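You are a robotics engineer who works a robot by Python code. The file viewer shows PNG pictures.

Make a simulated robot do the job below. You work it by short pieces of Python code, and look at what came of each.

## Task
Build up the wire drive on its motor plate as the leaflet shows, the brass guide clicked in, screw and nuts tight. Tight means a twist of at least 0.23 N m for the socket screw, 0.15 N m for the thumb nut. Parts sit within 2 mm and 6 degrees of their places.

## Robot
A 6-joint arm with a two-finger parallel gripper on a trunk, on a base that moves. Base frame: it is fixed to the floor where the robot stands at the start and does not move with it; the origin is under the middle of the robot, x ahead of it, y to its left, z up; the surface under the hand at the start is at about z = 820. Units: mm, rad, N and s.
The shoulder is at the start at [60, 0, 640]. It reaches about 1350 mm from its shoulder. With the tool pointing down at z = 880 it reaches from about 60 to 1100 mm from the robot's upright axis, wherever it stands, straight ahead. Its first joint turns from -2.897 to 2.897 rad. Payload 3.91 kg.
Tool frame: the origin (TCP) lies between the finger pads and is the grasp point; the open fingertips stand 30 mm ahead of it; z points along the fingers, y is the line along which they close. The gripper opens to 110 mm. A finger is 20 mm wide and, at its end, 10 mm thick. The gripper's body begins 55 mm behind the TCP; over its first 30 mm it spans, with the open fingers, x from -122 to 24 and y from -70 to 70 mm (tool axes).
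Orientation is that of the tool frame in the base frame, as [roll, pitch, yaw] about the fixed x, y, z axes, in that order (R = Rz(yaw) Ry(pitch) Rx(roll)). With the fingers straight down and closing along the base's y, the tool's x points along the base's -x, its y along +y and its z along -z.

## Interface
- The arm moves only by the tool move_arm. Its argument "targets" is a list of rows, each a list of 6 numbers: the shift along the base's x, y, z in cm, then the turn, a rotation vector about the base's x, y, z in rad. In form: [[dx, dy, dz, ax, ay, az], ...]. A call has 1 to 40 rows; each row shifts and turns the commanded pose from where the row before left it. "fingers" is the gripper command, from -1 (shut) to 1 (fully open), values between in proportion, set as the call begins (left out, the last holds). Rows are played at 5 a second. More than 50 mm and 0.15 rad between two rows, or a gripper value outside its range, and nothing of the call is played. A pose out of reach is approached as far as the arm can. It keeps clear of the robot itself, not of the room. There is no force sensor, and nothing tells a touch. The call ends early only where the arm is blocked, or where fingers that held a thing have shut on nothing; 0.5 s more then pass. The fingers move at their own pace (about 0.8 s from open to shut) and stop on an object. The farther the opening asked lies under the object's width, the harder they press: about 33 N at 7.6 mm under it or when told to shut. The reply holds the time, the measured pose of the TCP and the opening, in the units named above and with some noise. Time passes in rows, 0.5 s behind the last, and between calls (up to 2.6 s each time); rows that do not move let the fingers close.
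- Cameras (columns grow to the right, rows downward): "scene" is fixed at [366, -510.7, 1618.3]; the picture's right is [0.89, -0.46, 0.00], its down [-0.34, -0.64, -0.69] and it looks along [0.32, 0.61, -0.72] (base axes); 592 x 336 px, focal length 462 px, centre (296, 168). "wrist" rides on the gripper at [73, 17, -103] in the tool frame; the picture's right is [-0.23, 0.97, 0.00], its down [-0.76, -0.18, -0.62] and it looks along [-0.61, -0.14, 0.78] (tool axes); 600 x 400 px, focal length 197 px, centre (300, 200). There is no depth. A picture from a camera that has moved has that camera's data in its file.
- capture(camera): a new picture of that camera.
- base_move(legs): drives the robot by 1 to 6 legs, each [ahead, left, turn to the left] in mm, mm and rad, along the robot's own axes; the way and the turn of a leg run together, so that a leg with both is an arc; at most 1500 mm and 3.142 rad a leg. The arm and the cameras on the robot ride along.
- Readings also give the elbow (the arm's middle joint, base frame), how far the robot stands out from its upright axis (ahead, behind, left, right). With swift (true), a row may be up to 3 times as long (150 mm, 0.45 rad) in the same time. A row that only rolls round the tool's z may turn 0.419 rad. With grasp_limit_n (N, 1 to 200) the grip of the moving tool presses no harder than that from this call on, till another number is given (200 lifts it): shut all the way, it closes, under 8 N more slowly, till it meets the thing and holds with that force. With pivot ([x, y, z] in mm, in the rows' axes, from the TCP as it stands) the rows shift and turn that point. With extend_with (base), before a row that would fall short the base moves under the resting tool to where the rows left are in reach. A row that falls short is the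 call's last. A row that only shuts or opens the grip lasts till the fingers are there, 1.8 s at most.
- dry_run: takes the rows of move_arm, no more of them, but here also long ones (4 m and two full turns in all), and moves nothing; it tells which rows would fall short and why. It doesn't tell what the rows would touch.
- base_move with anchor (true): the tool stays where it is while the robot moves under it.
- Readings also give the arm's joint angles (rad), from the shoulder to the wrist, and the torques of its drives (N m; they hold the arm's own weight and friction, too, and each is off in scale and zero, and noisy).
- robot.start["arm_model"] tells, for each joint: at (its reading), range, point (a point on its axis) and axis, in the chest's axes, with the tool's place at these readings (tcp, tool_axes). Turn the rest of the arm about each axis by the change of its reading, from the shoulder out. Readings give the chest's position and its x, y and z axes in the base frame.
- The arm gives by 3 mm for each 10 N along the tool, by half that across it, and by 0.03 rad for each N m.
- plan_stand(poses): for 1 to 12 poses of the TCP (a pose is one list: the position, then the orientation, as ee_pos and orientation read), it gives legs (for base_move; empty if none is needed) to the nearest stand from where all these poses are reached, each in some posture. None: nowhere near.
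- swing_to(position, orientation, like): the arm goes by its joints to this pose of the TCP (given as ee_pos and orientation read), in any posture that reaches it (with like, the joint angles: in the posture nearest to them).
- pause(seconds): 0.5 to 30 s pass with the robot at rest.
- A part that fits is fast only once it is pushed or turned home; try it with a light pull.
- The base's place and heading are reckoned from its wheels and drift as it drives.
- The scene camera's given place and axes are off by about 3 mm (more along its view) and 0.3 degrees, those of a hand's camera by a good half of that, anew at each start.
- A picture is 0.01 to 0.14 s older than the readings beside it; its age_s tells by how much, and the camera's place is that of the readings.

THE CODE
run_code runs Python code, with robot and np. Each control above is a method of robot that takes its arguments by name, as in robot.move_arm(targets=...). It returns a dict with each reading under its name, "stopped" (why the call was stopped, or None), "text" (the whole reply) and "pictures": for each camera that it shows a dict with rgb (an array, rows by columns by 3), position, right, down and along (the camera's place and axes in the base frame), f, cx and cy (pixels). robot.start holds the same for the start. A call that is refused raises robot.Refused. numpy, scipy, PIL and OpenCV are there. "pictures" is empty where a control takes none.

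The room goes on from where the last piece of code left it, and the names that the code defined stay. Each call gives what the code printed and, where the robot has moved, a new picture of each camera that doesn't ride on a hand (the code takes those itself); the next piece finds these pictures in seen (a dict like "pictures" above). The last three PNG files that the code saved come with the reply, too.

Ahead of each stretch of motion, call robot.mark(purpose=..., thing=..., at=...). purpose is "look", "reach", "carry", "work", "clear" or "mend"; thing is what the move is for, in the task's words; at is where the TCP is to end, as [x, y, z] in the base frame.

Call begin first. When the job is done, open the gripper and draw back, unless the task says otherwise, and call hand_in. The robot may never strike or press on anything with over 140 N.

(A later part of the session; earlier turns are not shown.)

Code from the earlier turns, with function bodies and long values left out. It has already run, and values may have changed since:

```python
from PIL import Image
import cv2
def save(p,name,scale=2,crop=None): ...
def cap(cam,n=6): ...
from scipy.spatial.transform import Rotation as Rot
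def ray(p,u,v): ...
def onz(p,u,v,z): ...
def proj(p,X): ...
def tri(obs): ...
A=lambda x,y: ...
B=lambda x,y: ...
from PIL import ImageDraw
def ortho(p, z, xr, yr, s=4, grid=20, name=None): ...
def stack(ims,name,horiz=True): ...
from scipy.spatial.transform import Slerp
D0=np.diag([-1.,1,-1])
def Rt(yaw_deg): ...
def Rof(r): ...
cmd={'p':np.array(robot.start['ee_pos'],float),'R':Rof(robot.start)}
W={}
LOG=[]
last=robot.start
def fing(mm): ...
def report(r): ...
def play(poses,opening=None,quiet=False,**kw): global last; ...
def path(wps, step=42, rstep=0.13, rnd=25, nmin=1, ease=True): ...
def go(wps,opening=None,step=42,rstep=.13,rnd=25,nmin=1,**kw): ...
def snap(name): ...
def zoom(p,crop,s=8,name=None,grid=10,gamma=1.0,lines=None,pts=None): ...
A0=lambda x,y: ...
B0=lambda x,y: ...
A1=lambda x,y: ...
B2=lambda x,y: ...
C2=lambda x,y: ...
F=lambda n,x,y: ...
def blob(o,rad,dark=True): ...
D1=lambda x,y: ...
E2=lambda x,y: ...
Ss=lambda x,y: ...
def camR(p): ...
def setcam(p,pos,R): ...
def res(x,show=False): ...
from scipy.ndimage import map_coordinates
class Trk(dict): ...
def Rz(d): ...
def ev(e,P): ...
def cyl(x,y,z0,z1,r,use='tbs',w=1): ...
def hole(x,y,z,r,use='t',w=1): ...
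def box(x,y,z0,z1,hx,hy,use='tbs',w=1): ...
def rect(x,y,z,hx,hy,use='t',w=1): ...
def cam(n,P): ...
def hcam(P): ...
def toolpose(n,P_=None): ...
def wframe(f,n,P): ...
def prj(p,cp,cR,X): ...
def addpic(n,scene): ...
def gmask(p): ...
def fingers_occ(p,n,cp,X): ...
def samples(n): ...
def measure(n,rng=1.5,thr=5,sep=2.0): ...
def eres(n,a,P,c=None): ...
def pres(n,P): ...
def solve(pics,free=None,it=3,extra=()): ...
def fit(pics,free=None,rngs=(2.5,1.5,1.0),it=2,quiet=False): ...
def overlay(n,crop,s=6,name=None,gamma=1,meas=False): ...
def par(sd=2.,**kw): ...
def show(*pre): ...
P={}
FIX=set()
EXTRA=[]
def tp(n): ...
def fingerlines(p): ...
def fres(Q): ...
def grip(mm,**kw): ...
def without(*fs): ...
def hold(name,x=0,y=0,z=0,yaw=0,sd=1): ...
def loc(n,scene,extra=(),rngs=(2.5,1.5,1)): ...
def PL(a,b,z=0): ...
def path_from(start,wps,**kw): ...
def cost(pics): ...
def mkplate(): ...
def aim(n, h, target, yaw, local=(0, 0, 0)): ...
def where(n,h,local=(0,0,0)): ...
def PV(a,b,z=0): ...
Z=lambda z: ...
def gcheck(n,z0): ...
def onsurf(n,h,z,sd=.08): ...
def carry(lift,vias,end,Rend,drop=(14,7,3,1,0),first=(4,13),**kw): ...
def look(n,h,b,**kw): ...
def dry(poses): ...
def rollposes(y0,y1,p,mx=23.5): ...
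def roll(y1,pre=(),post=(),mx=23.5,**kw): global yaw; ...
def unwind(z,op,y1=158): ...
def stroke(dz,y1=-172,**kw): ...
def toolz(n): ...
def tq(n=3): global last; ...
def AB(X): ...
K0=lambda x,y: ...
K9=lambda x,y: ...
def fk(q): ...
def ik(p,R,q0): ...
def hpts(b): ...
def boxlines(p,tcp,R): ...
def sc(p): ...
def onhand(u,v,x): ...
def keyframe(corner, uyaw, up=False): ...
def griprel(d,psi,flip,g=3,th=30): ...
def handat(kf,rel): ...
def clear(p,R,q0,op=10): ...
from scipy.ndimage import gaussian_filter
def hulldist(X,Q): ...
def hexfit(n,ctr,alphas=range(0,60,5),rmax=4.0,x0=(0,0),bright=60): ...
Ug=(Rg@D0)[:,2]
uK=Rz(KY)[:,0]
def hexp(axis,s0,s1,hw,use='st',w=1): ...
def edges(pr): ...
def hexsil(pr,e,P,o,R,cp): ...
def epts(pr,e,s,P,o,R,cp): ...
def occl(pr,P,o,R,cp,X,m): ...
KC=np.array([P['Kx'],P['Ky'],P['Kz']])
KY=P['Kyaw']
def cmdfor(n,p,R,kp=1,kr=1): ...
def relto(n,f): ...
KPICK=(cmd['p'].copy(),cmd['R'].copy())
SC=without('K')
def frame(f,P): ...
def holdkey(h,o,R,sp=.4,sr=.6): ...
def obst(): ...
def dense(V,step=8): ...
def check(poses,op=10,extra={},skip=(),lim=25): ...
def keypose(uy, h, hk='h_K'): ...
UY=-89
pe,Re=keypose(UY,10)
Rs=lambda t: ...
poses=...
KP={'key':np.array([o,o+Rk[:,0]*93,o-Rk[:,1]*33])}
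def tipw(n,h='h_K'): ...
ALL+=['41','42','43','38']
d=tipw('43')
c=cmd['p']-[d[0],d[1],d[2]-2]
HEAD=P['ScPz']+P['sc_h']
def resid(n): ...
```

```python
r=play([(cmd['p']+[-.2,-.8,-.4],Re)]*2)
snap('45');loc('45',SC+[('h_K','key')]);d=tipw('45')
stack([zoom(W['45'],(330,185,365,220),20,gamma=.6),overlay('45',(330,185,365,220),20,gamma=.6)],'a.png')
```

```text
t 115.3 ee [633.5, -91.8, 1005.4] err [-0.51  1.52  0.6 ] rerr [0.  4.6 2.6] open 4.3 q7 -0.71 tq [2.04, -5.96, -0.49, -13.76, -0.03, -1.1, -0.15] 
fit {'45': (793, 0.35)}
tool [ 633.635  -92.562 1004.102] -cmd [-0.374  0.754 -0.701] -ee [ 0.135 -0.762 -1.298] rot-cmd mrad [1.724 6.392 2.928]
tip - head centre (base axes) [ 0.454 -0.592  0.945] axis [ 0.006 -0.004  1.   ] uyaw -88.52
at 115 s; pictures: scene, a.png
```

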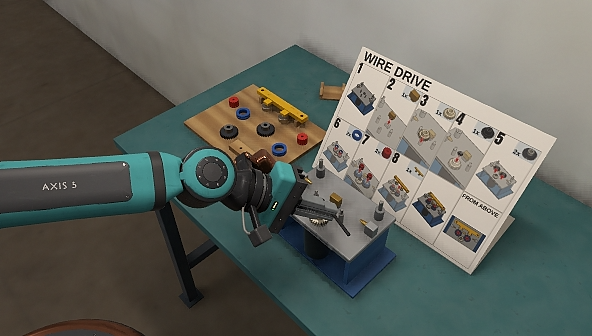

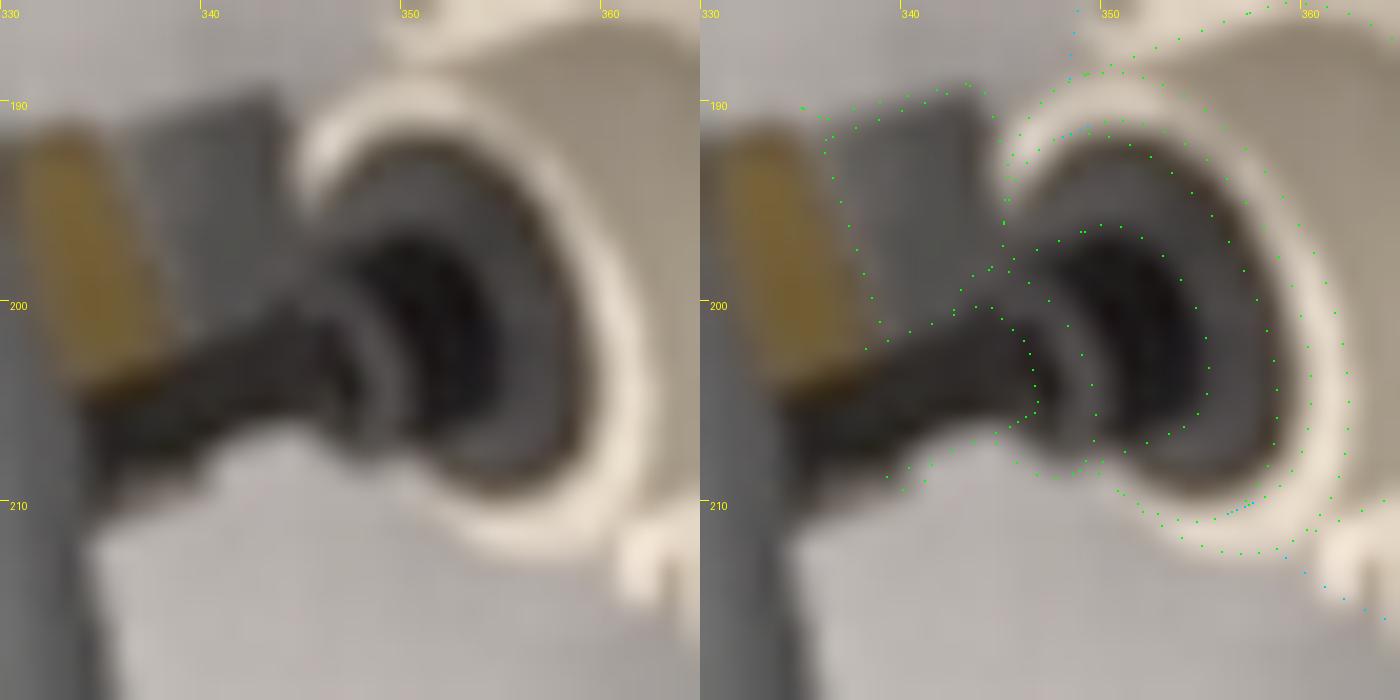

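```python
P['ScPz']=19.95;HEAD=27.8
c=cmd['p']+[-.35,.25,0]
r=play([(c-[0,0,z],Re) for z in(.2,.8,1.8,3,4)])
def klook(n):
    snap(n);loc(n,SC+[('h_K','key')]);d=tipw(n)
    stack([zoom(W[n],(330,185,365,220),20,gamma=.6),overlay(n,(330,185,365,220),20,gamma=.6)],'a.png');return d
d=klook('46')
```

```text
t 116.6 ee [631.8, -91.3, 1000.8] err [-1.86  1.77 -0.  ] rerr [ 3.8 -3.7 -0.2] open 4.3 q7 -0.677 tq [2.01, -4.19, -1.25, -11.09, 0.35, -0.41, -0.36] 
fit {'46': (814, 0.35)}
tool [ 633.134  -91.525 1001.27 ] -cmd [-0.525  1.541  0.466] -ee [ 1.334 -0.225  0.47 ] rot-cmd mrad [ 4.785 -1.207 -0.16 ]
tip - head centre (base axes) [ 0.384  0.517 -1.176] axis [-0.002 -0.008  1.   ] uyaw -88.69
at 117 s; pictures: scene, a.png
```

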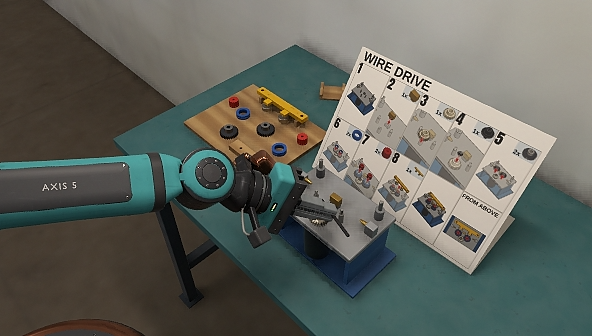

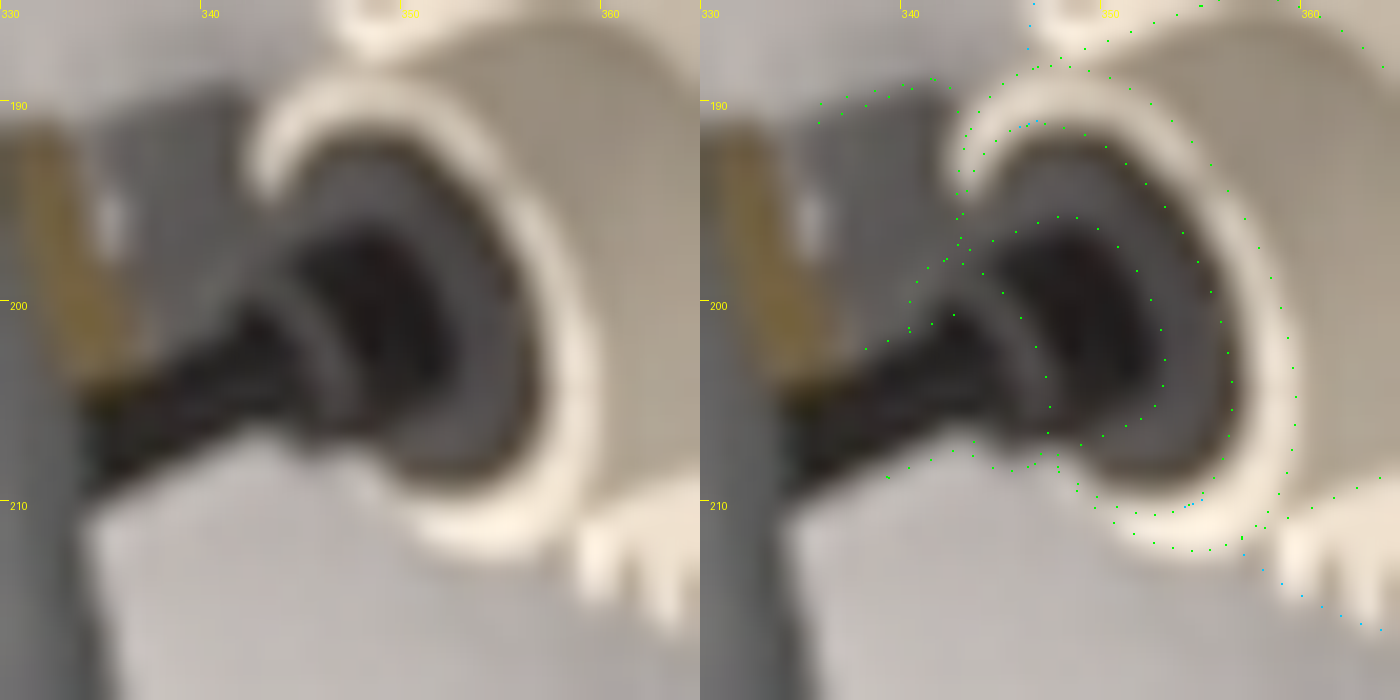

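```python
def prof(n,pts):
    g=W[n]['rgb'].astype(np.float32).mean(2);return map_coordinates(g,[pts[:,1]-.5,pts[:,0]-.5],order=3)
def keyedges(n):
    out=[]
    for u in(336,338,340):
        v=np.arange(204,213,.05);I=prof(n,np.c_[u+0*v,v]);th=(I.min()+I.max())/2;out.append(v[np.argmax(I>th)])
    v=np.arange(83,93,.05);I=prof(n,np.c_[285.7+(v-88)*.2,v]);th=(I[:40].mean()+I[-40:].mean())/2;out.append(v[np.argmax(I<th)])
    for vv in(95,130):
        u=np.arange(280,300,.05);I=prof(n,np.c_[u,vv+0*u]);out.append(u[np.argmin(I)])
    return np.round(out,2)
for n in('43','44','45','46'):print(n,keyedges(n))
stack([zoom(W[n],(270,80,355,215),6,gamma=.6) for n in('44','46')],'a.png')
```

```text
43 [209.65 208.75 208.15  87.25 286.95 294.45]
44 [209.65 208.75 208.2   87.5  287.05 294.45]
45 [211.15 210.2  209.35  87.45 287.   294.5 ]
46 [210.2  209.1  208.2   87.5  287.15 294.65]
at 117 s; pictures: a.png
```

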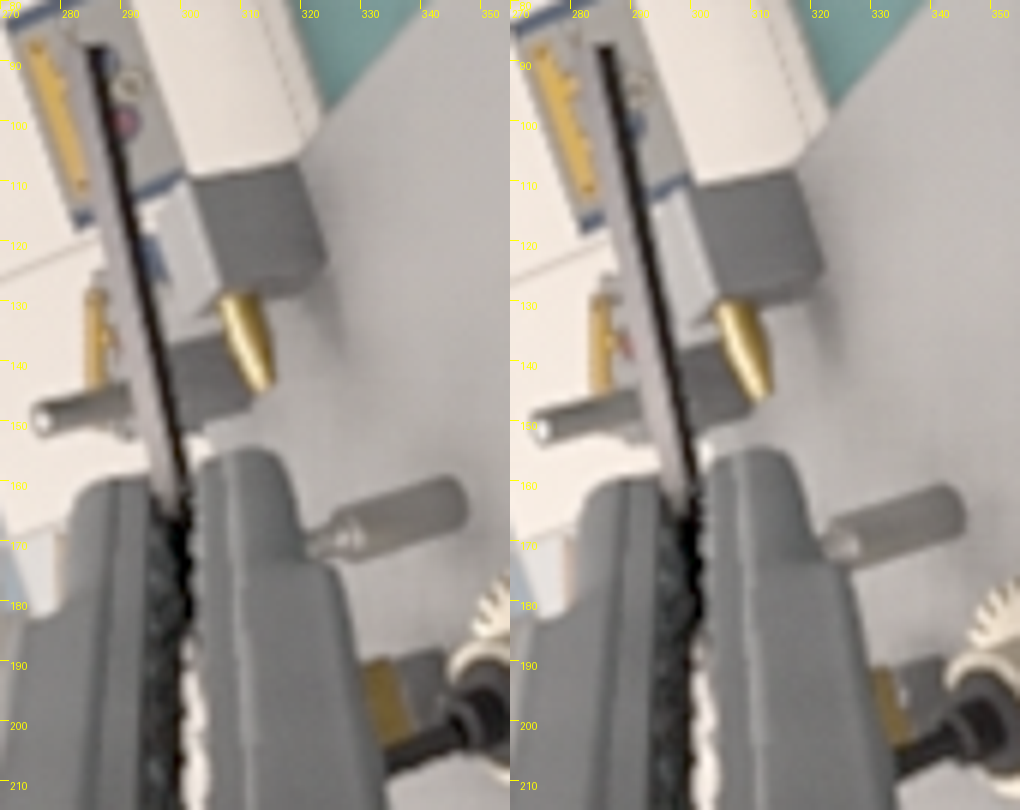

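```python
robot.mark(purpose='work',thing='socket screw',at=[float(x) for x in keypose(-120,-3)[0]])
PIV=PL(P['sh_a'],0,HEAD)-np.array([-.6,1.2,0])
K0p=(cmd['p']+[-.1,-.3,0],cmd['R'].copy())
def orb(deg,dz=0,dxy=(0,0)):
    M=Rz(deg);return (PIV+M@(K0p[0]-PIV)+[dxy[0],dxy[1],dz],M@K0p[1])
r=play([orb(1.5,-.4),orb(3,-.9),orb(1.5,-1.3),orb(0,-1.6)])
d=klook('47');print(keyedges('47'))
```

```text
t 117.9 ee [632.5, -92.1, 999.5] err [-1.06  1.27  0.3 ] rerr [-0.4 -0.4  0.5] open 4.3 q7 -0.668 tq [1.62, -5.97, -0.35, -12.97, 0.12, -0.68, -0.16] 
fit {'47': (791, 0.35)}
tool [633.174 -91.867 998.748] -cmd [-0.385  1.499 -0.455] -ee [ 0.674  0.233 -0.752] rot-cmd mrad [ 2.167 -0.37   2.364]
tip - head centre (base axes) [ 0.315  0.111 -3.79 ] axis [-0.001 -0.005  1.   ] uyaw -88.55
[210.5  208.6  208.05  87.5  287.15 294.55]
at 118 s; pictures: scene, a.png
```

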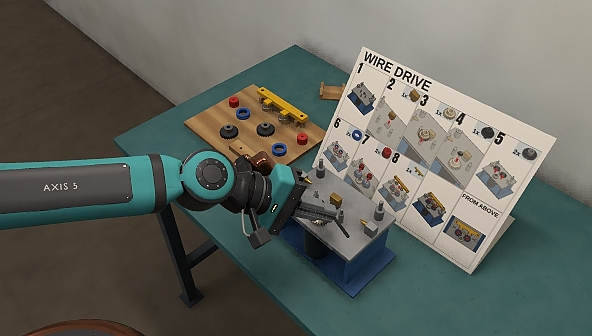

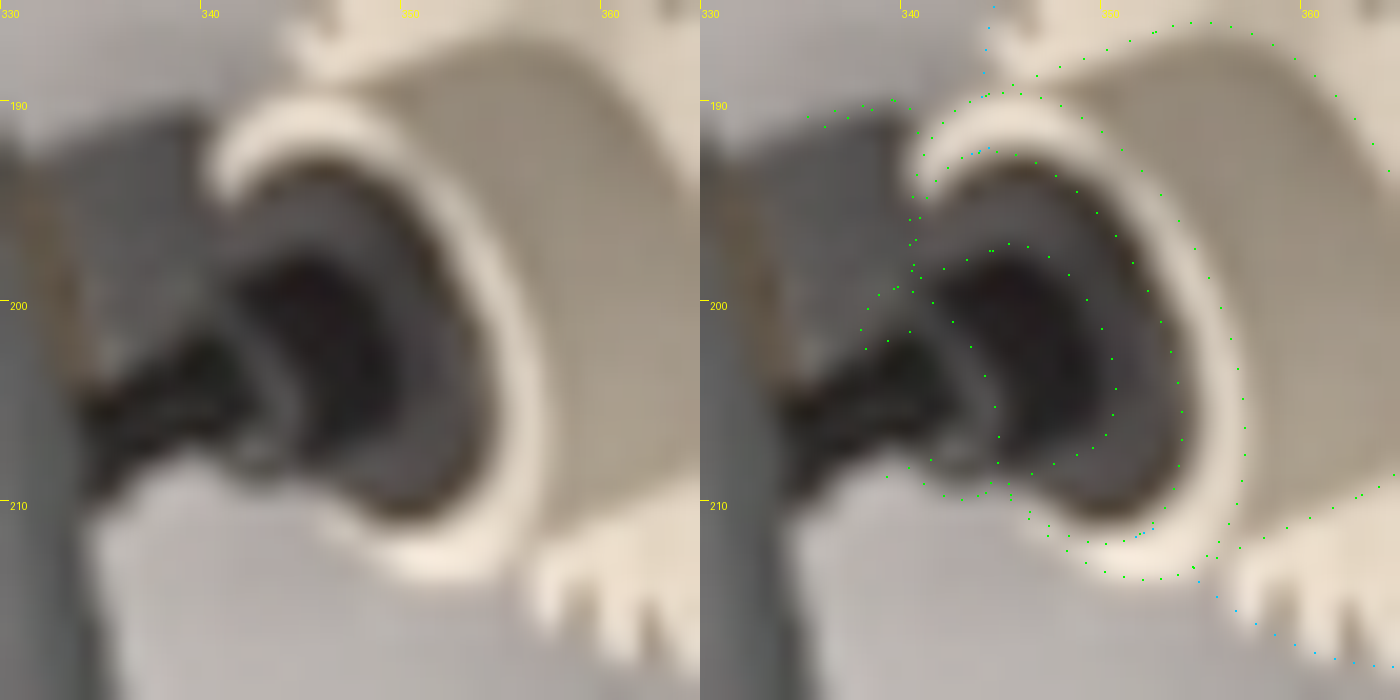

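```python
def feats(q):
    t,R,J,ax=fk(q);up=np.array([0,0,1.]);F=[]
    for i in range(7):
        vs=[R[:,0],R[:,1],R[:,2]]
        if i==6: vs=vs[:2]
        if i in(1,3): vs+=[(J[5]-J[3])/550]
        if i==1: vs+=[(J[3]-J[1])/595]
        if i in(0,2): vs=[]
        F.append([1.]+[ax[i]@np.cross(v,up) for v in vs])
    return F
contact_t={15.1,16.1,19.8,20.9,21.2,36.3,53.1,55.1,57.7,65.9,74.3,83.1,89.8,91.4,116.6,117.9}
FREE=[l[2] for l in LOG if l[2]['clock'] not in contact_t]+[robot.start]
FF=[feats(l['joint angles']) for l in FREE];GC=[];GS=[]
for i in range(7):
    A=np.array([f[i] for f in FF]);y=np.array([l['joint torques'][i] for l in FREE]);cf=np.linalg.lstsq(np.vstack([A,np.eye(A.shape[1])*.01]),np.r_[y,np.zeros(A.shape[1])],rcond=None)[0];GC.append(cf);GS.append((A@cf-y).std());print(i+1,cf,GS[-1].round(3),(y-A@cf)[-9:-1].round(2))
def wrench(q,tau):
    f=feats(q);d=np.array([tau[i]-np.dot(f[i],GC[i]) for i in range(7)]);t,R,J,ax=fk(q);Sx=PL(P['sh_a'],0,HEAD-2)+(t-cmd['p'])
    # motor torque balances the external wrench (F at the socket, T about z)
    A=np.array([np.r_[-np.cross(ax[i],(Sx-J[i])/1000),-ax[i][2]] for i in range(7)]);k=[0,1,3,4,5,6];s=np.array([.5,.8,1,.6,.15,.25,.06])[k]
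    C=np.linalg.inv((A[k]/s[:,None]).T@(A[k]/s[:,None]));x=C@(A[k]/s[:,None]).T@(d[k]/s)
    print('dtau',d.round(2),'F',x[:3].round(1),'T %.2f +- %.2f'%(x[3],C[3,3]**.5),'res',((A[k]@x-d[k])/s).round(1));return x
for l in LOG[-5:]: wrench(l[2]['joint angles'],l[2]['joint torques'])
r=play([orb(-1,-2.3),orb(-4,-2.8),orb(-8,-2.8),orb(-12,-2.8),orb(-14,-2.8)])
d=klook('48');print(keyedges('48'));wrench(r['joint angles'],r['joint torques'])
```

```text
1 [1.611] 0.451 [ 0.87 -0.13  0.72  0.78  0.43  0.11 -0.16  0.43]
2 [21.277 -0.532  0.621  1.908 38.791 53.886] 0.643 [-0.94 -1.25 -0.61  0.81  1.82  0.28 -0.08  0.03]
3 [-0.802] 0.376 [ 0.07 -0.11 -0.2   0.27 -0.36 -0.06 -0.05  0.31]
4 [ 6.548 -0.144  0.116  1.398 19.329] 0.382 [ 0.19  0.28  0.47  0.5   0.29  0.67  0.15 -0.31]
5 [ 0.285 -0.13   0.071  1.168] 0.078 [-0.01 -0.    0.02  0.04  0.08 -0.04 -0.1  -0.13]
6 [-0.349 -0.164 -0.024  1.46 ] 0.077 [ 0.07  0.06 -0.03 -0.04 -0.06  0.06 -0.06 -0.05]
7 [-0.153 -0.049  0.112] 0.053 [-0.07  0.03  0.02 -0.01 -0.04 -0.01  0.03 -0.02]
dtau [ 0.11  0.28 -0.06  0.67 -0.04  0.06 -0.01] F [0.  0.1 0.7] T 0.01 +- 0.12 res [-0.   0.1 -0.3  0.4  0.2 -0.2]
dtau [-0.16 -0.08 -0.05  0.15 -0.1  -0.06  0.03] F [-0.2 -0.1 -0. ] T 0.01 +- 0.12 res [ 0.2  0.1 -0.3  0.8  0.1 -0.3]
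dtau [ 0.43  0.03  0.31 -0.31 -0.13 -0.05 -0.02] F [-0.8  0.9 -0.3] T -0.07 +- 0.12 res [-0.   0.1 -0.2  0.2  0.1 -0.1]
dtau [ 0.4   1.75 -0.45  2.34  0.25  0.61 -0.23] F [1.5 0.5 3.3] T -0.08 +- 0.12 res [-0.2 -0.3  0.8 -1.5 -0.3  0.6]
dtau [ 0.01 -0.05  0.45  0.44  0.02  0.33 -0.03] F [1.3 0.  0.4] T 0.05 +- 0.12 res [ 0.3 -0.2  0.3  0.  -0.4  0.1]
t 119.2 ee [627.5, -86.1, 999.1] err [0.25 1.32 1.1 ] rerr [-3.8 -4.  12.7] open 4.3 q7 -0.312 tq [1.75, -6.51, -0.83, -10.19, 0.45, 0.6, 0.07] 
fit {'48': (829, 0.29)}
tool [628.239 -86.201 998.487] -cmd [0.993 1.216 0.484] -ee [ 0.739 -0.101 -0.613] rot-cmd mrad [-4.56  -3.305 13.456]
tip - head centre (base axes) [ 1.505 -0.184 -4.133] axis [-0.005  0.002  1.   ] uyaw -101.91
[209.75 208.8  208.2   87.95 287.05 294.4 ]
dtau [ 0.14  0.52 -0.03  3.05  0.65  1.18  0.2 ] F [ 4.  -1.3  2.8] T 0.85 +- 0.12 res [ 0.4 -0.1 -0.1  0.4 -0.4 -0. ]
at 119 s; pictures: scene, a.png
```

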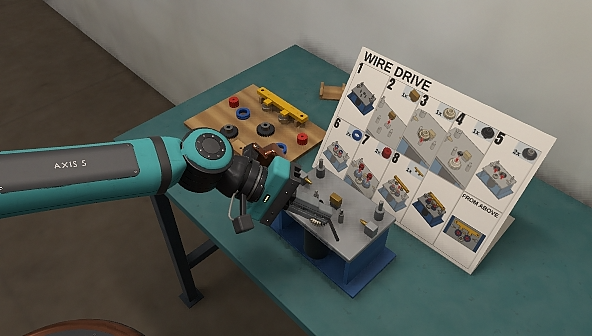

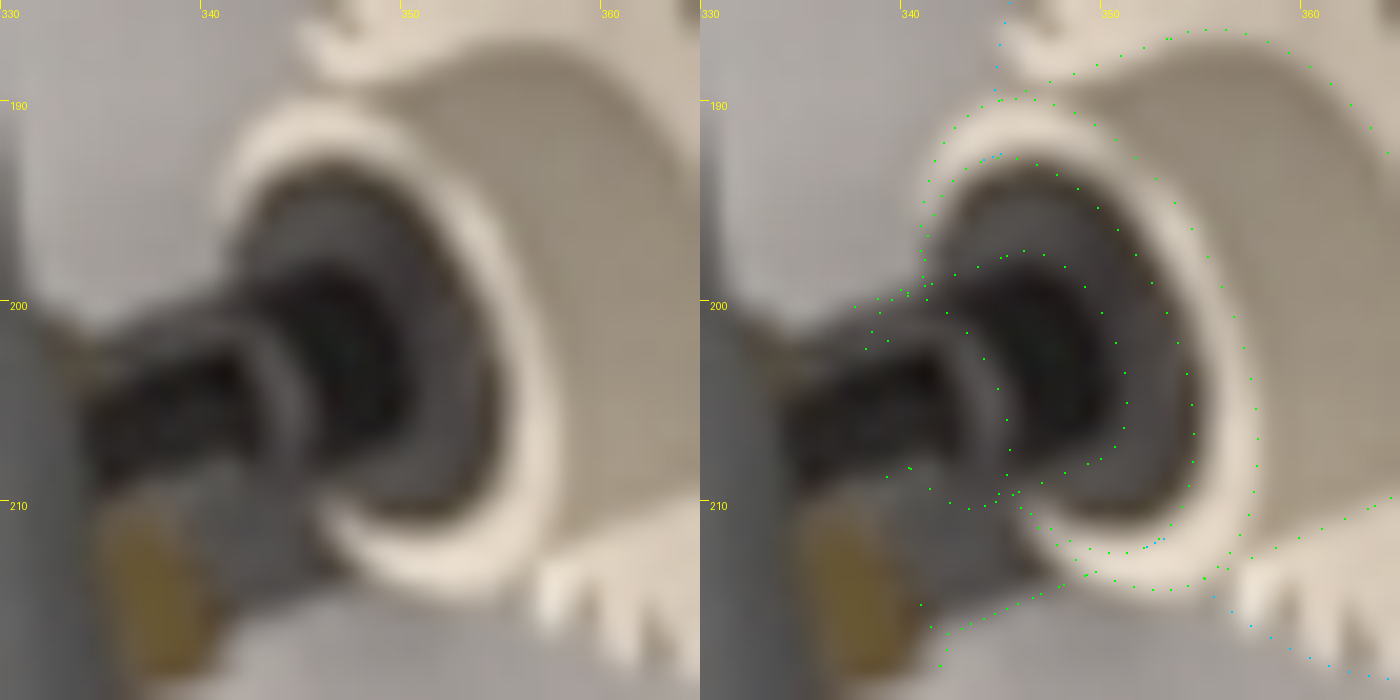

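```python
v=tq(2)
for t in v: wrench(last['joint angles'],t)
def wrench6(q,tau,sb=.15):
    f=feats(q);d=np.array([tau[i]-np.dot(f[i],GC[i]) for i in range(7)]);t,R,J,ax=fk(q);Sx=PL(P['sh_a'],0,HEAD-2)+(t-cmd['p'])
    A=np.array([np.r_[-np.cross(ax[i],(Sx-J[i])/1000),-ax[i]] for i in range(7)]);k=[0,1,3,4,5,6];s=np.array([.35,.6,1,.4,.08,.1,.04])[k]
    B=A[k]/s[:,None];C=np.linalg.inv(B.T@B+np.diag([0,0,0,1/sb**2,1/sb**2,0]));x=C@B.T@(d[k]/s);print('F,M',x.round(2),'sd',np.sqrt(np.diag(C)).round(2))
wrench6(last['joint angles'],v.mean(0));wrench6(last['joint angles'],v.mean(0),.5);report(last)
```

```text
tq7 [ 0.07 -0.08  0.09] mean [  2.03   -6.823  -0.657 -10.32    0.52    0.417   0.027]
dtau [ 0.14  0.61 -0.03  3.04  0.65  1.18  0.2 ] F [ 3.8 -1.2  2.8] T 0.84 +- 0.12 res [ 0.4 -0.2 -0.   0.4 -0.4 -0. ]
dtau [0.51 0.19 0.09 2.76 0.93 0.76 0.05] F [ 4.7 -1.5  2.9] T 0.62 +- 0.12 res [-1.   0.   0.8 -1.6  0.7  0.4]
dtau [0.61 0.09 0.37 2.93 0.58 1.05 0.22] F [ 3.6 -0.8  2.4] T 0.84 +- 0.12 res [-0.   0.2 -0.4  0.4  0.2 -0.2]
F,M [ 4.11 -1.07  2.68 -0.05 -0.01  0.71] sd [1.   0.7  0.56 0.11 0.13 0.16]
F,M [ 4.07 -0.88  2.56 -0.1  -0.06  0.67] sd [1.16 0.84 0.67 0.16 0.24 0.21]
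t 120.2 ee [627.5, -86.1, 999.1] err [0.25 1.32 1.1 ] rerr [-3.5 -5.4 11.9] open 4.3 q7 -0.312 tq [2.22, -7.03, -0.43, -10.3, 0.38, 0.47, 0.09]
at 120 s; pictures: scene
```

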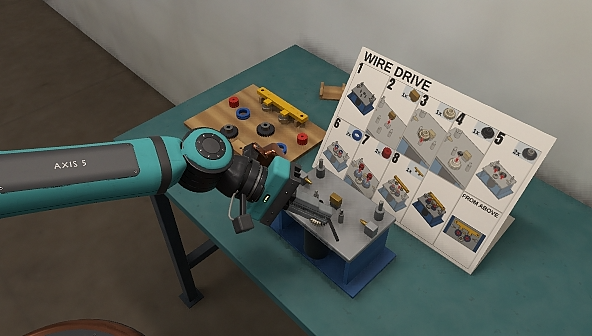

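```python
robot.mark(purpose='carry',thing='hex key',at=[float(x) for x in KPICK[0]])
poses=[orb(-12.2,-2,(1,-.2)),orb(-12,0,(1.1,-.2)),orb(-12,3,(1.1,-.2)),orb(-12,9,(1.1,-.2))]
c,R1=poses[-1];pc,Rc=KPICK;sl=Slerp([0,1],Rot.from_matrix([R1,Rc]));Rs=lambda t:sl(t).as_matrix()
poses+=path_from(poses[-1],[(c+PV(0,10,45),Rs(.02)),(PL(140,345,110),Rs(.55)),(pc+PV(-25,0,42),Rs(.97)),(pc+PV(-3,0,14),Rc)],rnd=50)+[(pc+PV(-1,0,9),Rc),(pc+PV(0,0,6.5),Rc),(pc+PV(0,0,6),Rc)]
check(poses,5,KP)
if 'every row' in dry(poses)['text']:
    r=play(poses)
    snap('49');o,Rk=frame('h_K',P);holdkey('h_L',o,Rk,1,2);loc('49',SC);loc('49',SC+[('h_L','key')],['h_L'],rngs=(2,1.5,1))
    o,Rw=wframe('h_L','49',P);print(o-KC,o+Rw[:,0]*65-KC-uK*65,o-Rw[:,1]*33-KC+Rz(KY)[:,1]*33)
    overlay('49',(245,65,375,220),7,'a.png',gamma=.7)
```

```text
{'plate': (23.9, 'key', 0), 'post1': (35.2, 'key', 8), 'block1': (26.1, 'box', 0), 'stud1': (26.4, 'key', 4), 'block-1': (37.9, 'fing', 0), 'stud-1': (21.7, 'key', 0), 'tray': (43.0, 'box', 21), 'wall': (9.1, 'hous', 25)}
every row is in reach
t 126.8 ee [963.0, 403.7, 865.0] err [-0.52  1.7  -2.04] rerr [-1.7 -2.8 -3.1] open 4.3 q7 -2.196 tq [1.61, -61.45, -1.05, -12.56, -0.34, -0.02, -0.19] 
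fit {'49': (703, 0.12)}
tool [962.881 404.595 866.504] -cmd [-0.644  2.592 -0.532] -ee [-0.119  0.895  1.504] rot-cmd mrad [ 0.062 -2.916 -0.367]
fit {'49': (820, 0.11)}
h_Lx=34.75(0.31), h_Ly=-0.45(0.14), h_Lz=-13.76(0.31), h_Lyaw=-0.15(0.17), h_Ltx=0.37(0.61), h_Lty=-0.30(0.87)
tool [962.869 404.609 866.516] -cmd [-0.656  2.607 -0.519] -ee [-0.131  0.909  1.516] rot-cmd mrad [ 0.124 -2.925 -0.305]
[0.604 0.834 4.848] [0.277 0.361 4.67 ] [0.443 0.947 4.981]
at 127 s; pictures: scene, a.png
```

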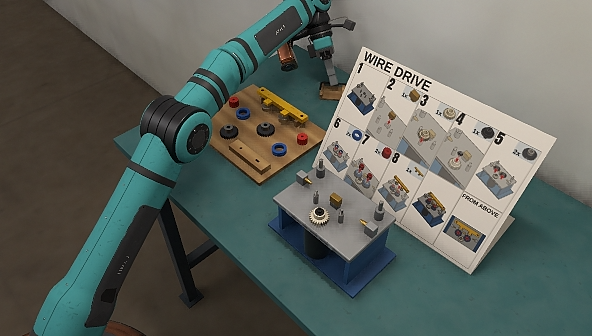

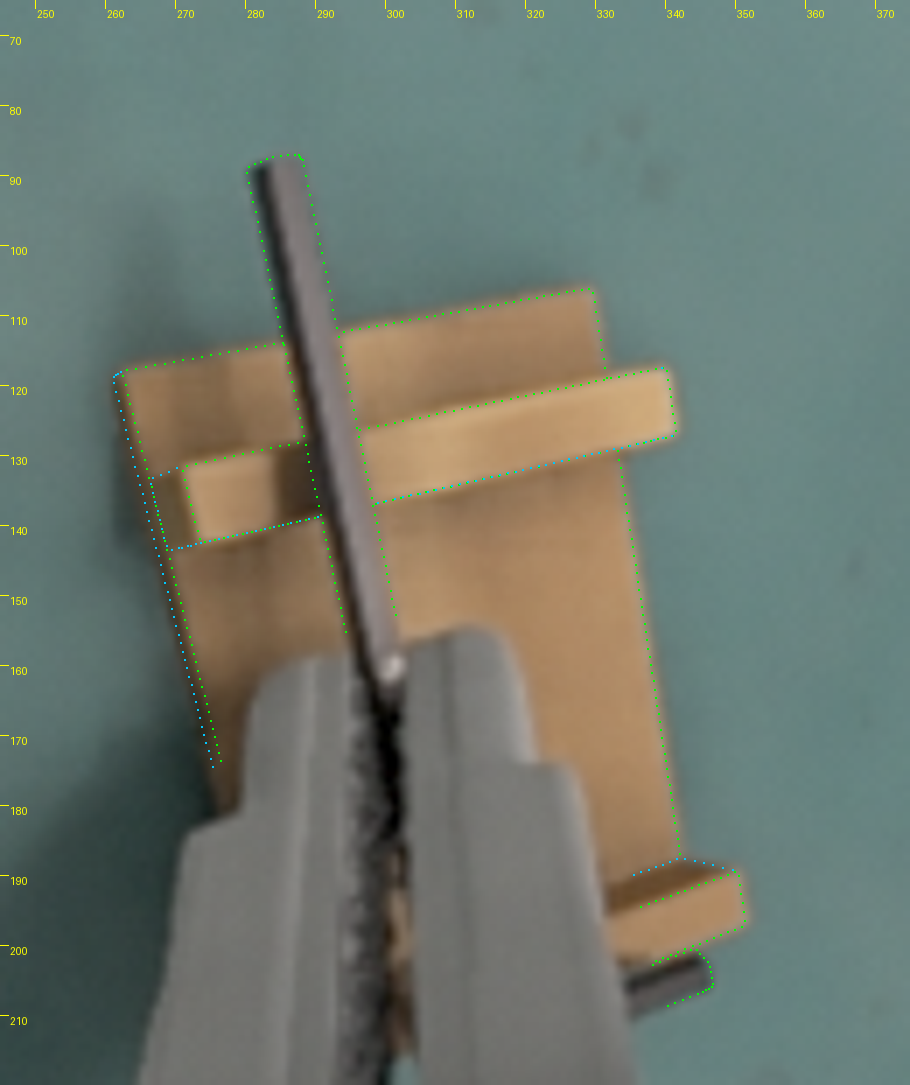

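```python
c=cmd['p'].copy()
r=play([(c+[-.2,-.3,-z],Rc) for z in(2,3.8,4.7,5)])
robot.mark(purpose='clear',thing='hex key',at=[float(x) for x in cmd['p']+Ug*20])
r=grip(13);snap('50')
tg=np.array([P['Gbx'],P['Gby'],P['tz']+42]);R=Rt(16.7);OFF=np.array([-1,.3,-.5]);c=cmd['p'].copy()
robot.mark(purpose='reach',thing='dark gear',at=[float(x) for x in tg])
sl=Slerp([0,1],Rot.from_matrix([Rc,R]));Rs=lambda t:sl(t).as_matrix()
poses=[(c+Ug*4-uK,Rc),(c+Ug*12-uK*4,Rc)]
poses+=path_from(poses[-1],[(c+Ug*22+PV(-25,0,15),Rs(.02)),(PL(280,355,20),Rs(.4)),(tg+PV(10,0,55),Rs(.97)),(tg+[0,0,24]-OFF,R)],rnd=40)+[(tg+[0,0,z]-OFF,R) for z in(20,19)]
check(poses,38)
if 'every row' in dry(poses)['text']:
    r=play(poses[:5],quiet=True);snap('51');r=play(poses[5:],opening=36)
    SC+=[('K','key')];snap('52');loc('52',SC,['Gb']);save(W['52'],'b.png',2);stack([zoom(W[n],(245,65,375,220),5) for n in('50','51')],'a.png')
```

```text
t 127.6 ee [962.4, 402.9, 862.4] err [-0.92  1.2   0.36] rerr [-0.9 -3.2 -0.8] open 4.3 q7 -2.19 tq [1.21, -60.73, -0.66, -12.21, -0.25, 0.14, -0.18] 
t 128.2 ee [961.5, 402.5, 861.3] err [-1.82  0.8  -0.74] rerr [ 2.3  6.3 -1. ] open 13.6 q7 -2.197 tq [2.27, -60.36, -1.44, -12.6, -0.22, 0.18, -0.29] 
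{'tray': (-3.5, 'fing', 24), 'wall': (9.4, 'hous', 0)}
every row is in reach
t 134.1 ee [711.5, 307.4, 892.7] err [-1.58  0.8  -0.32] rerr [ 2.  -4.6  0.1] open 36.1 q7 0.15 tq [1.27, -33.19, -0.98, -12.93, 0.29, -0.5, -0.27] 
fit {'52': (1469, 0.15)}
Gbx=712.09(0.04), Gby=306.93(0.04)
tool [711.849 307.57  892.503] -cmd [-1.236  0.972 -0.518] -ee [ 0.349  0.17  -0.197] rot-cmd mrad [ 1.288 -5.693 -0.038]
at 134 s; pictures: scene, b.png, a.png
```

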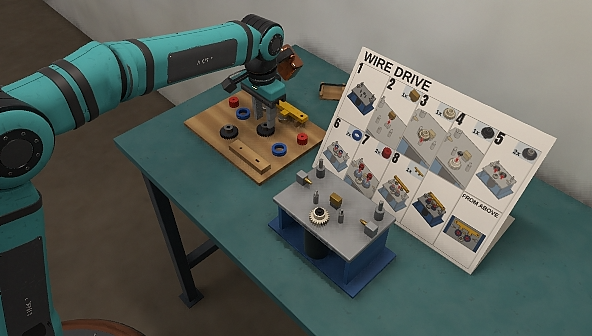

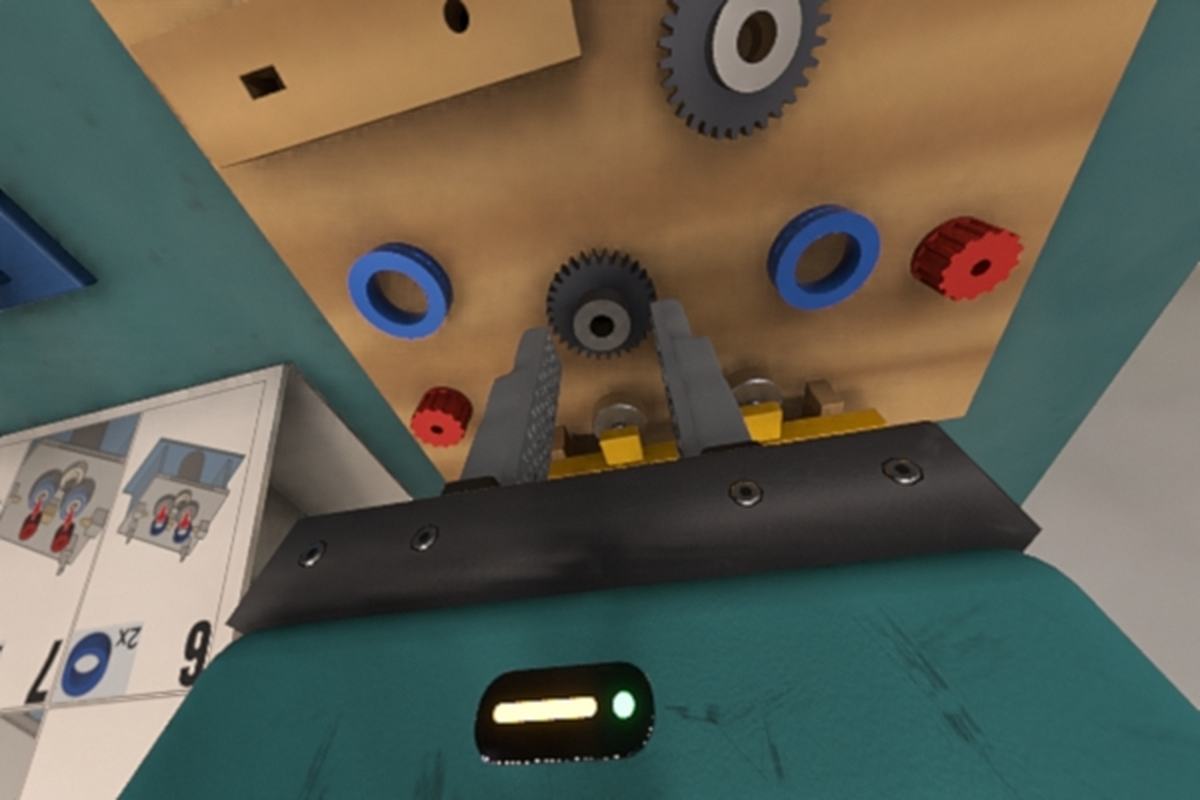

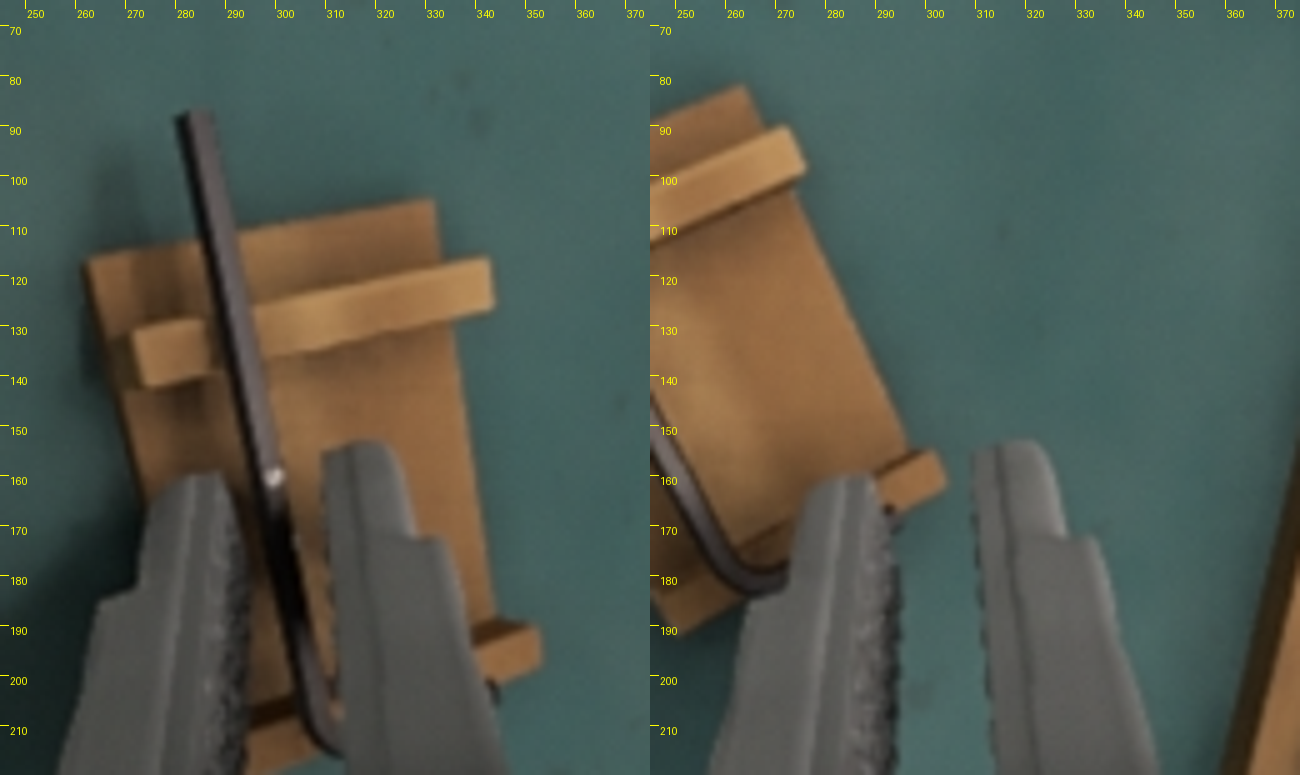

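```python
def unwrap(n,o,Rm=np.eye(3),r0=13,r1=25):
    th=np.radians(np.arange(0,360,.25));rr=np.arange(r1,r0,-.1)
    X=np.stack([np.outer(rr,np.cos(th)),np.outer(rr,np.sin(th)),np.zeros((len(rr),len(th)))],-1)@Rm.T+o
    uv=proj(W[n],X).astype(np.float32)-.5;return cv2.remap(W[n]['rgb'],uv[...,0],uv[...,1],cv2.INTER_CUBIC),th,rr
def phase(n,o,N,r,arcs,sign,Rm=np.eye(3),ch=(.33,.33,.33)):
    im,th,rr=unwrap(n,o,Rm);g=(im.astype(float)@np.array(ch))[np.abs(rr-r)<.5].mean(0);out=[]
    for a0,a1 in arcs:
        d=(np.degrees(th)-a0)%360;w=np.where(d<a1-a0,np.sin(np.pi*d/(a1-a0))**2,0);gg=g-gaussian_filter(g,360/N*4*.6,mode='wrap')
        z=np.sum(w*gg*sign*np.exp(1j*N*th))/w.sum();best=max(range(20,45),key=lambda k:abs(np.sum(w*gg*np.exp(1j*k*th))))
        out.append((round(np.degrees(np.angle(z))/N%(360/N),2),round(abs(z),1),best))
    print(n,[tuple(float(x) for x in o_) for o_ in out]);return out
def uimg(n,o,**kw):
    im=Image.fromarray((255*(unwrap(n,o,**kw)[0]/255.)**.6).astype(np.uint8));d=ImageDraw.Draw(im)
    for a in range(0,360,20): d.text((a*4,0),'|%d'%a,fill=(255,255,0))
    return im
wo=PL(P['sh_a'],0,10.2);gb=np.array([P['Gbx'],P['Gby'],P['tz']+10.1]);ga=np.array([P['Gax'],P['Gay'],P['tz']+10.1])
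stack([uimg('38',wo),uimg('43',wo),uimg('48',wo),uimg('52',gb),uimg('52',ga),uimg('2',ga)],'a.png',False)
phase('38',wo,26,17.3,[(-20,190)],1);phase('52',gb,34,22,[(-60,60),(130,260)],-1);phase('52',ga,34,22,[(-70,90)],-1);
```

```text
38 [(10.89, 14.7, 24.0)]
52 [(10.4, 1.6, 30.0), (8.49, 1.7, 30.0)]
52 [(2.75, 1.7, 28.0)]
at 134 s; pictures: a.png
```

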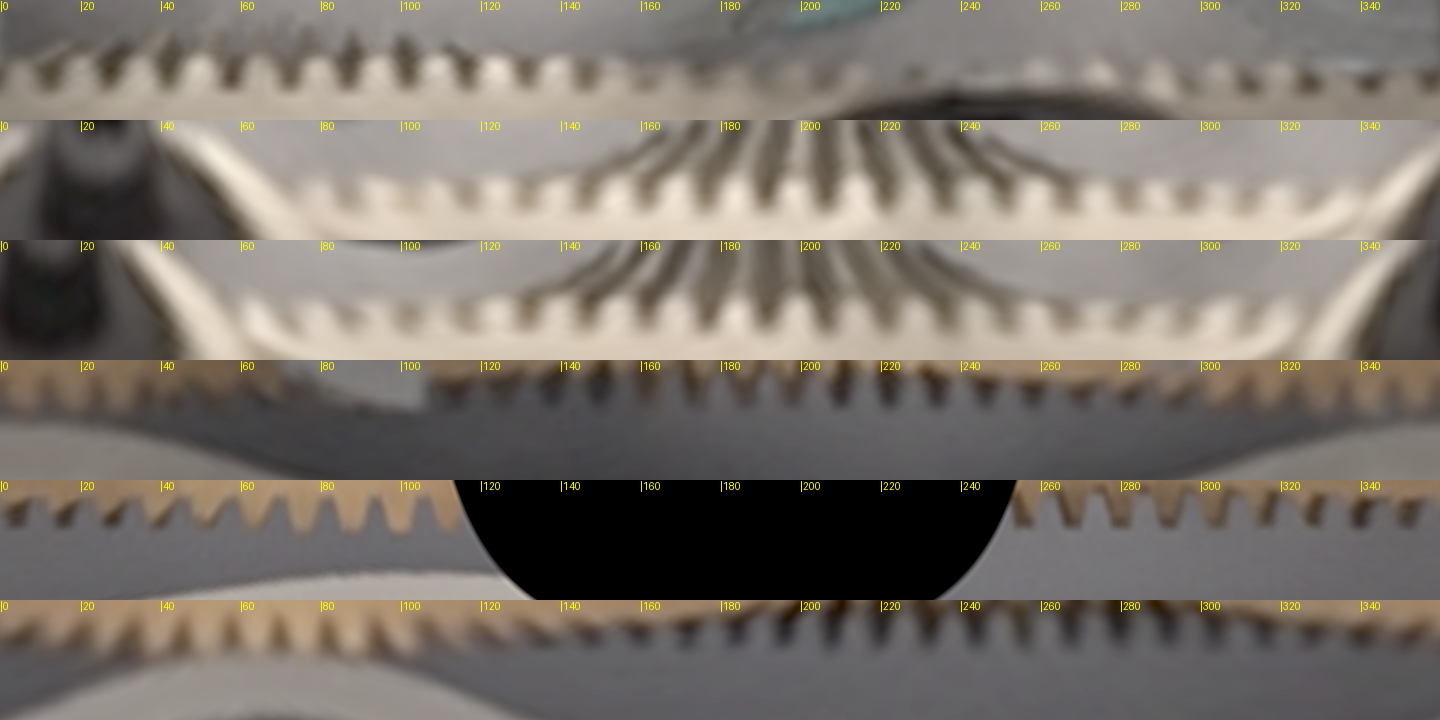

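```python
phase('38',wo,24,17.6,[(0,180),(230,340)],1);phase('43',wo,24,17.6,[(120,280)],1);pw=phase('48',wo,24,17.6,[(110,270)],1)[0][0]
phase('52',gb,30,22,[(-45,70),(140,255)],1,ch=(-1,0,1));phase('52',gb,30,22,[(140,255)],1,ch=(0,0,1));phase('52',ga,30,22,[(40,110),(255,320),(-40,40)],1,ch=(-1,0,1))
def meshphase(sg,pw):
    be=P['pyaw']+sg*np.degrees(np.arctan2(P['st_b'],P['st_a']-P['sh_a']));dw=(pw-be+7.5)%15-7.5;return (be+180-.8*dw+6)%12
print(meshphase(-1,pw),meshphase(1,pw))
tg=np.array([P['Gbx'],P['Gby'],P['tz']+42.3]);OFF=np.array([-1.2,.6,-.5])
r=play([(tg+[0,0,z]-OFF,R) for z in(14,8,3,0)]);r=grip(0)
snap('53');SC=without('Gb');hold('h_Gb',0,0,-42.3);EXTRA.append(onsurf('53','h_Gb','tz'));loc('53',SC+[('h_Gb','dg')],['h_Gb'])
o,Rm=wframe('h_Gb','53',P);phase('53',o+[0,0,10.1],30,22,[(150,245)],1,ch=(0,0,1));phase('53',o+[0,0,10.1],30,22,[(150,245)],1,ch=(-1,0,1))
stack([uimg('53',o+[0,0,10.1]),overlay('53',(255,125,355,205),10,gamma=.6)],'a.png',False)
```

```text
38 [(4.45, 29.1, 24.0), (4.68, 11.7, 24.0)]
43 [(3.89, 33.7, 24.0)]
48 [(4.07, 30.0, 24.0)]
52 [(0.13, 2.9, 30.0), (11.86, 1.6, 30.0)]
52 [(11.96, 9.5, 30.0)]
52 [(9.73, 14.4, 30.0), (9.84, 7.3, 31.0), (8.76, 4.2, 30.0)]
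8.98906616113689 8.639158455500933
t 135.2 ee [712.5, 308.5, 873.8] err [-0.79  2.17 -0.52] rerr [ 2.  -4.6  0.1] open 36.1 q7 0.15 tq [1.95, -33.71, -1.32, -12.42, 0.29, -0.6, -0.11] 
t 136.0 ee [712.2, 308.1, 873.5] err [-1.09  1.77 -0.82] rerr [ 1.7 -3.7  0.1] open 21.2 q7 0.15 tq [1.58, -33.39, -0.45, -12.95, 0.29, -0.43, -0.21] 
fit {'53': (1586, 0.14)}
h_Gbx=-0.18(0.14), h_Gby=-0.03(0.17), h_Gbz=-42.09(0.08), h_Gbyaw=-0.00(0.99), h_Gbtx=-0.07(0.41), h_Gbty=-0.02(0.30)
tool [712.176 307.363 873.611] -cmd [-1.11   1.032 -0.711] -ee [-0.024 -0.737  0.111] rot-cmd mrad [ 0.33  -5.028  0.491]
53 [(11.87, 7.7, 30.0)]
53 [(11.82, 1.4, 30.0)]
at 136 s; pictures: scene, a.png
```

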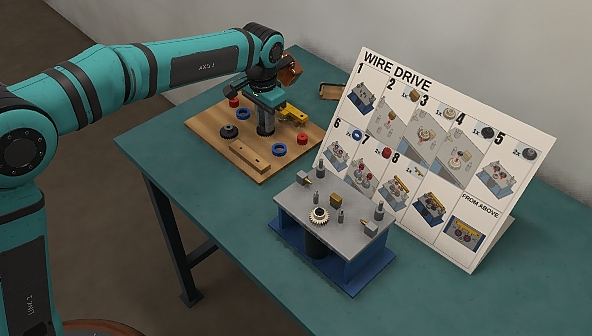

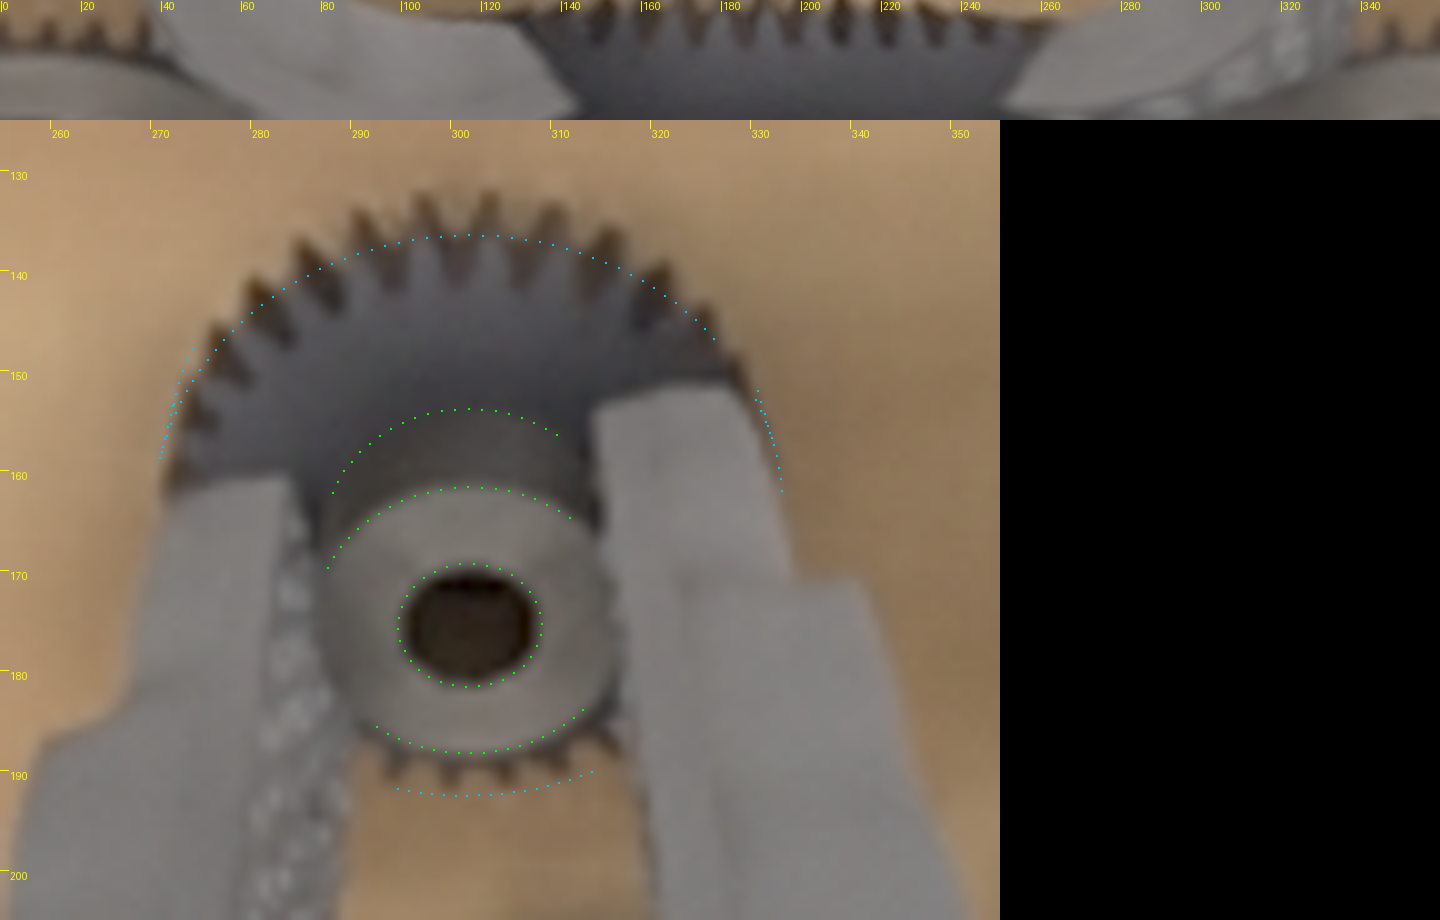

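```python
OFFP=np.array([-.7,.45,-.5])
def ST(sg,z=0): return PL(P['st_a'],sg*P['st_b'],z)
def over(h,pt,R): return np.array(pt)-(R@D0)@frame(h,P)[0]-OFFP
R2=Rt(13.7);robot.mark(purpose='carry',thing='dark gear',at=[float(x) for x in ST(-1,42)])
r=carry(60,[(PL(-5,165,105),R),(ST(-1,103)+PV(0,5),R2)],over('h_Gb',ST(-1,29.5),R2),R2,drop=(16,9,4,1,0))
x=look('54','h_Gb','dg');print(x[:2]-[P['st_a'],-P['st_b']])
phase('54',wo,24,17.6,[(110,270)],1);o,Rm=wframe('h_Gb','54',P);phase('54',o+[0,0,10.1],30,22,[(165,255)],1,ch=(0,0,1))
stack([uimg('54',o+[0,0,10.1]),overlay('54',(220,95,420,225),7,gamma=.7)],'a.png',False)
```

```text
t 141.2 ee [685.8, -85.9, 1001.8] err [-1.18  1.73  0.08] rerr [-1.5 -0.4  2.5] open 21.2 q7 -0.379 tq [1.85, -24.36, -0.35, -13.46, 0.4, -0.43, -0.18] 
fit {'54': (1738, 0.14)}
tool [ 685.881  -85.691 1000.585] -cmd [-1.094  1.937 -1.136] -ee [ 0.081  0.209 -1.215] rot-cmd mrad [-1.18  -1.532  2.091]
h_Gb in plate frame [-20.504 -30.512  28.864] rot deg [-0.155 -0.092 -2.886]
[0.098 1.471]
54 [(3.67, 33.3, 24.0)]
54 [(9.01, 1.7, 33.0)]
at 141 s; pictures: scene, a.png
```

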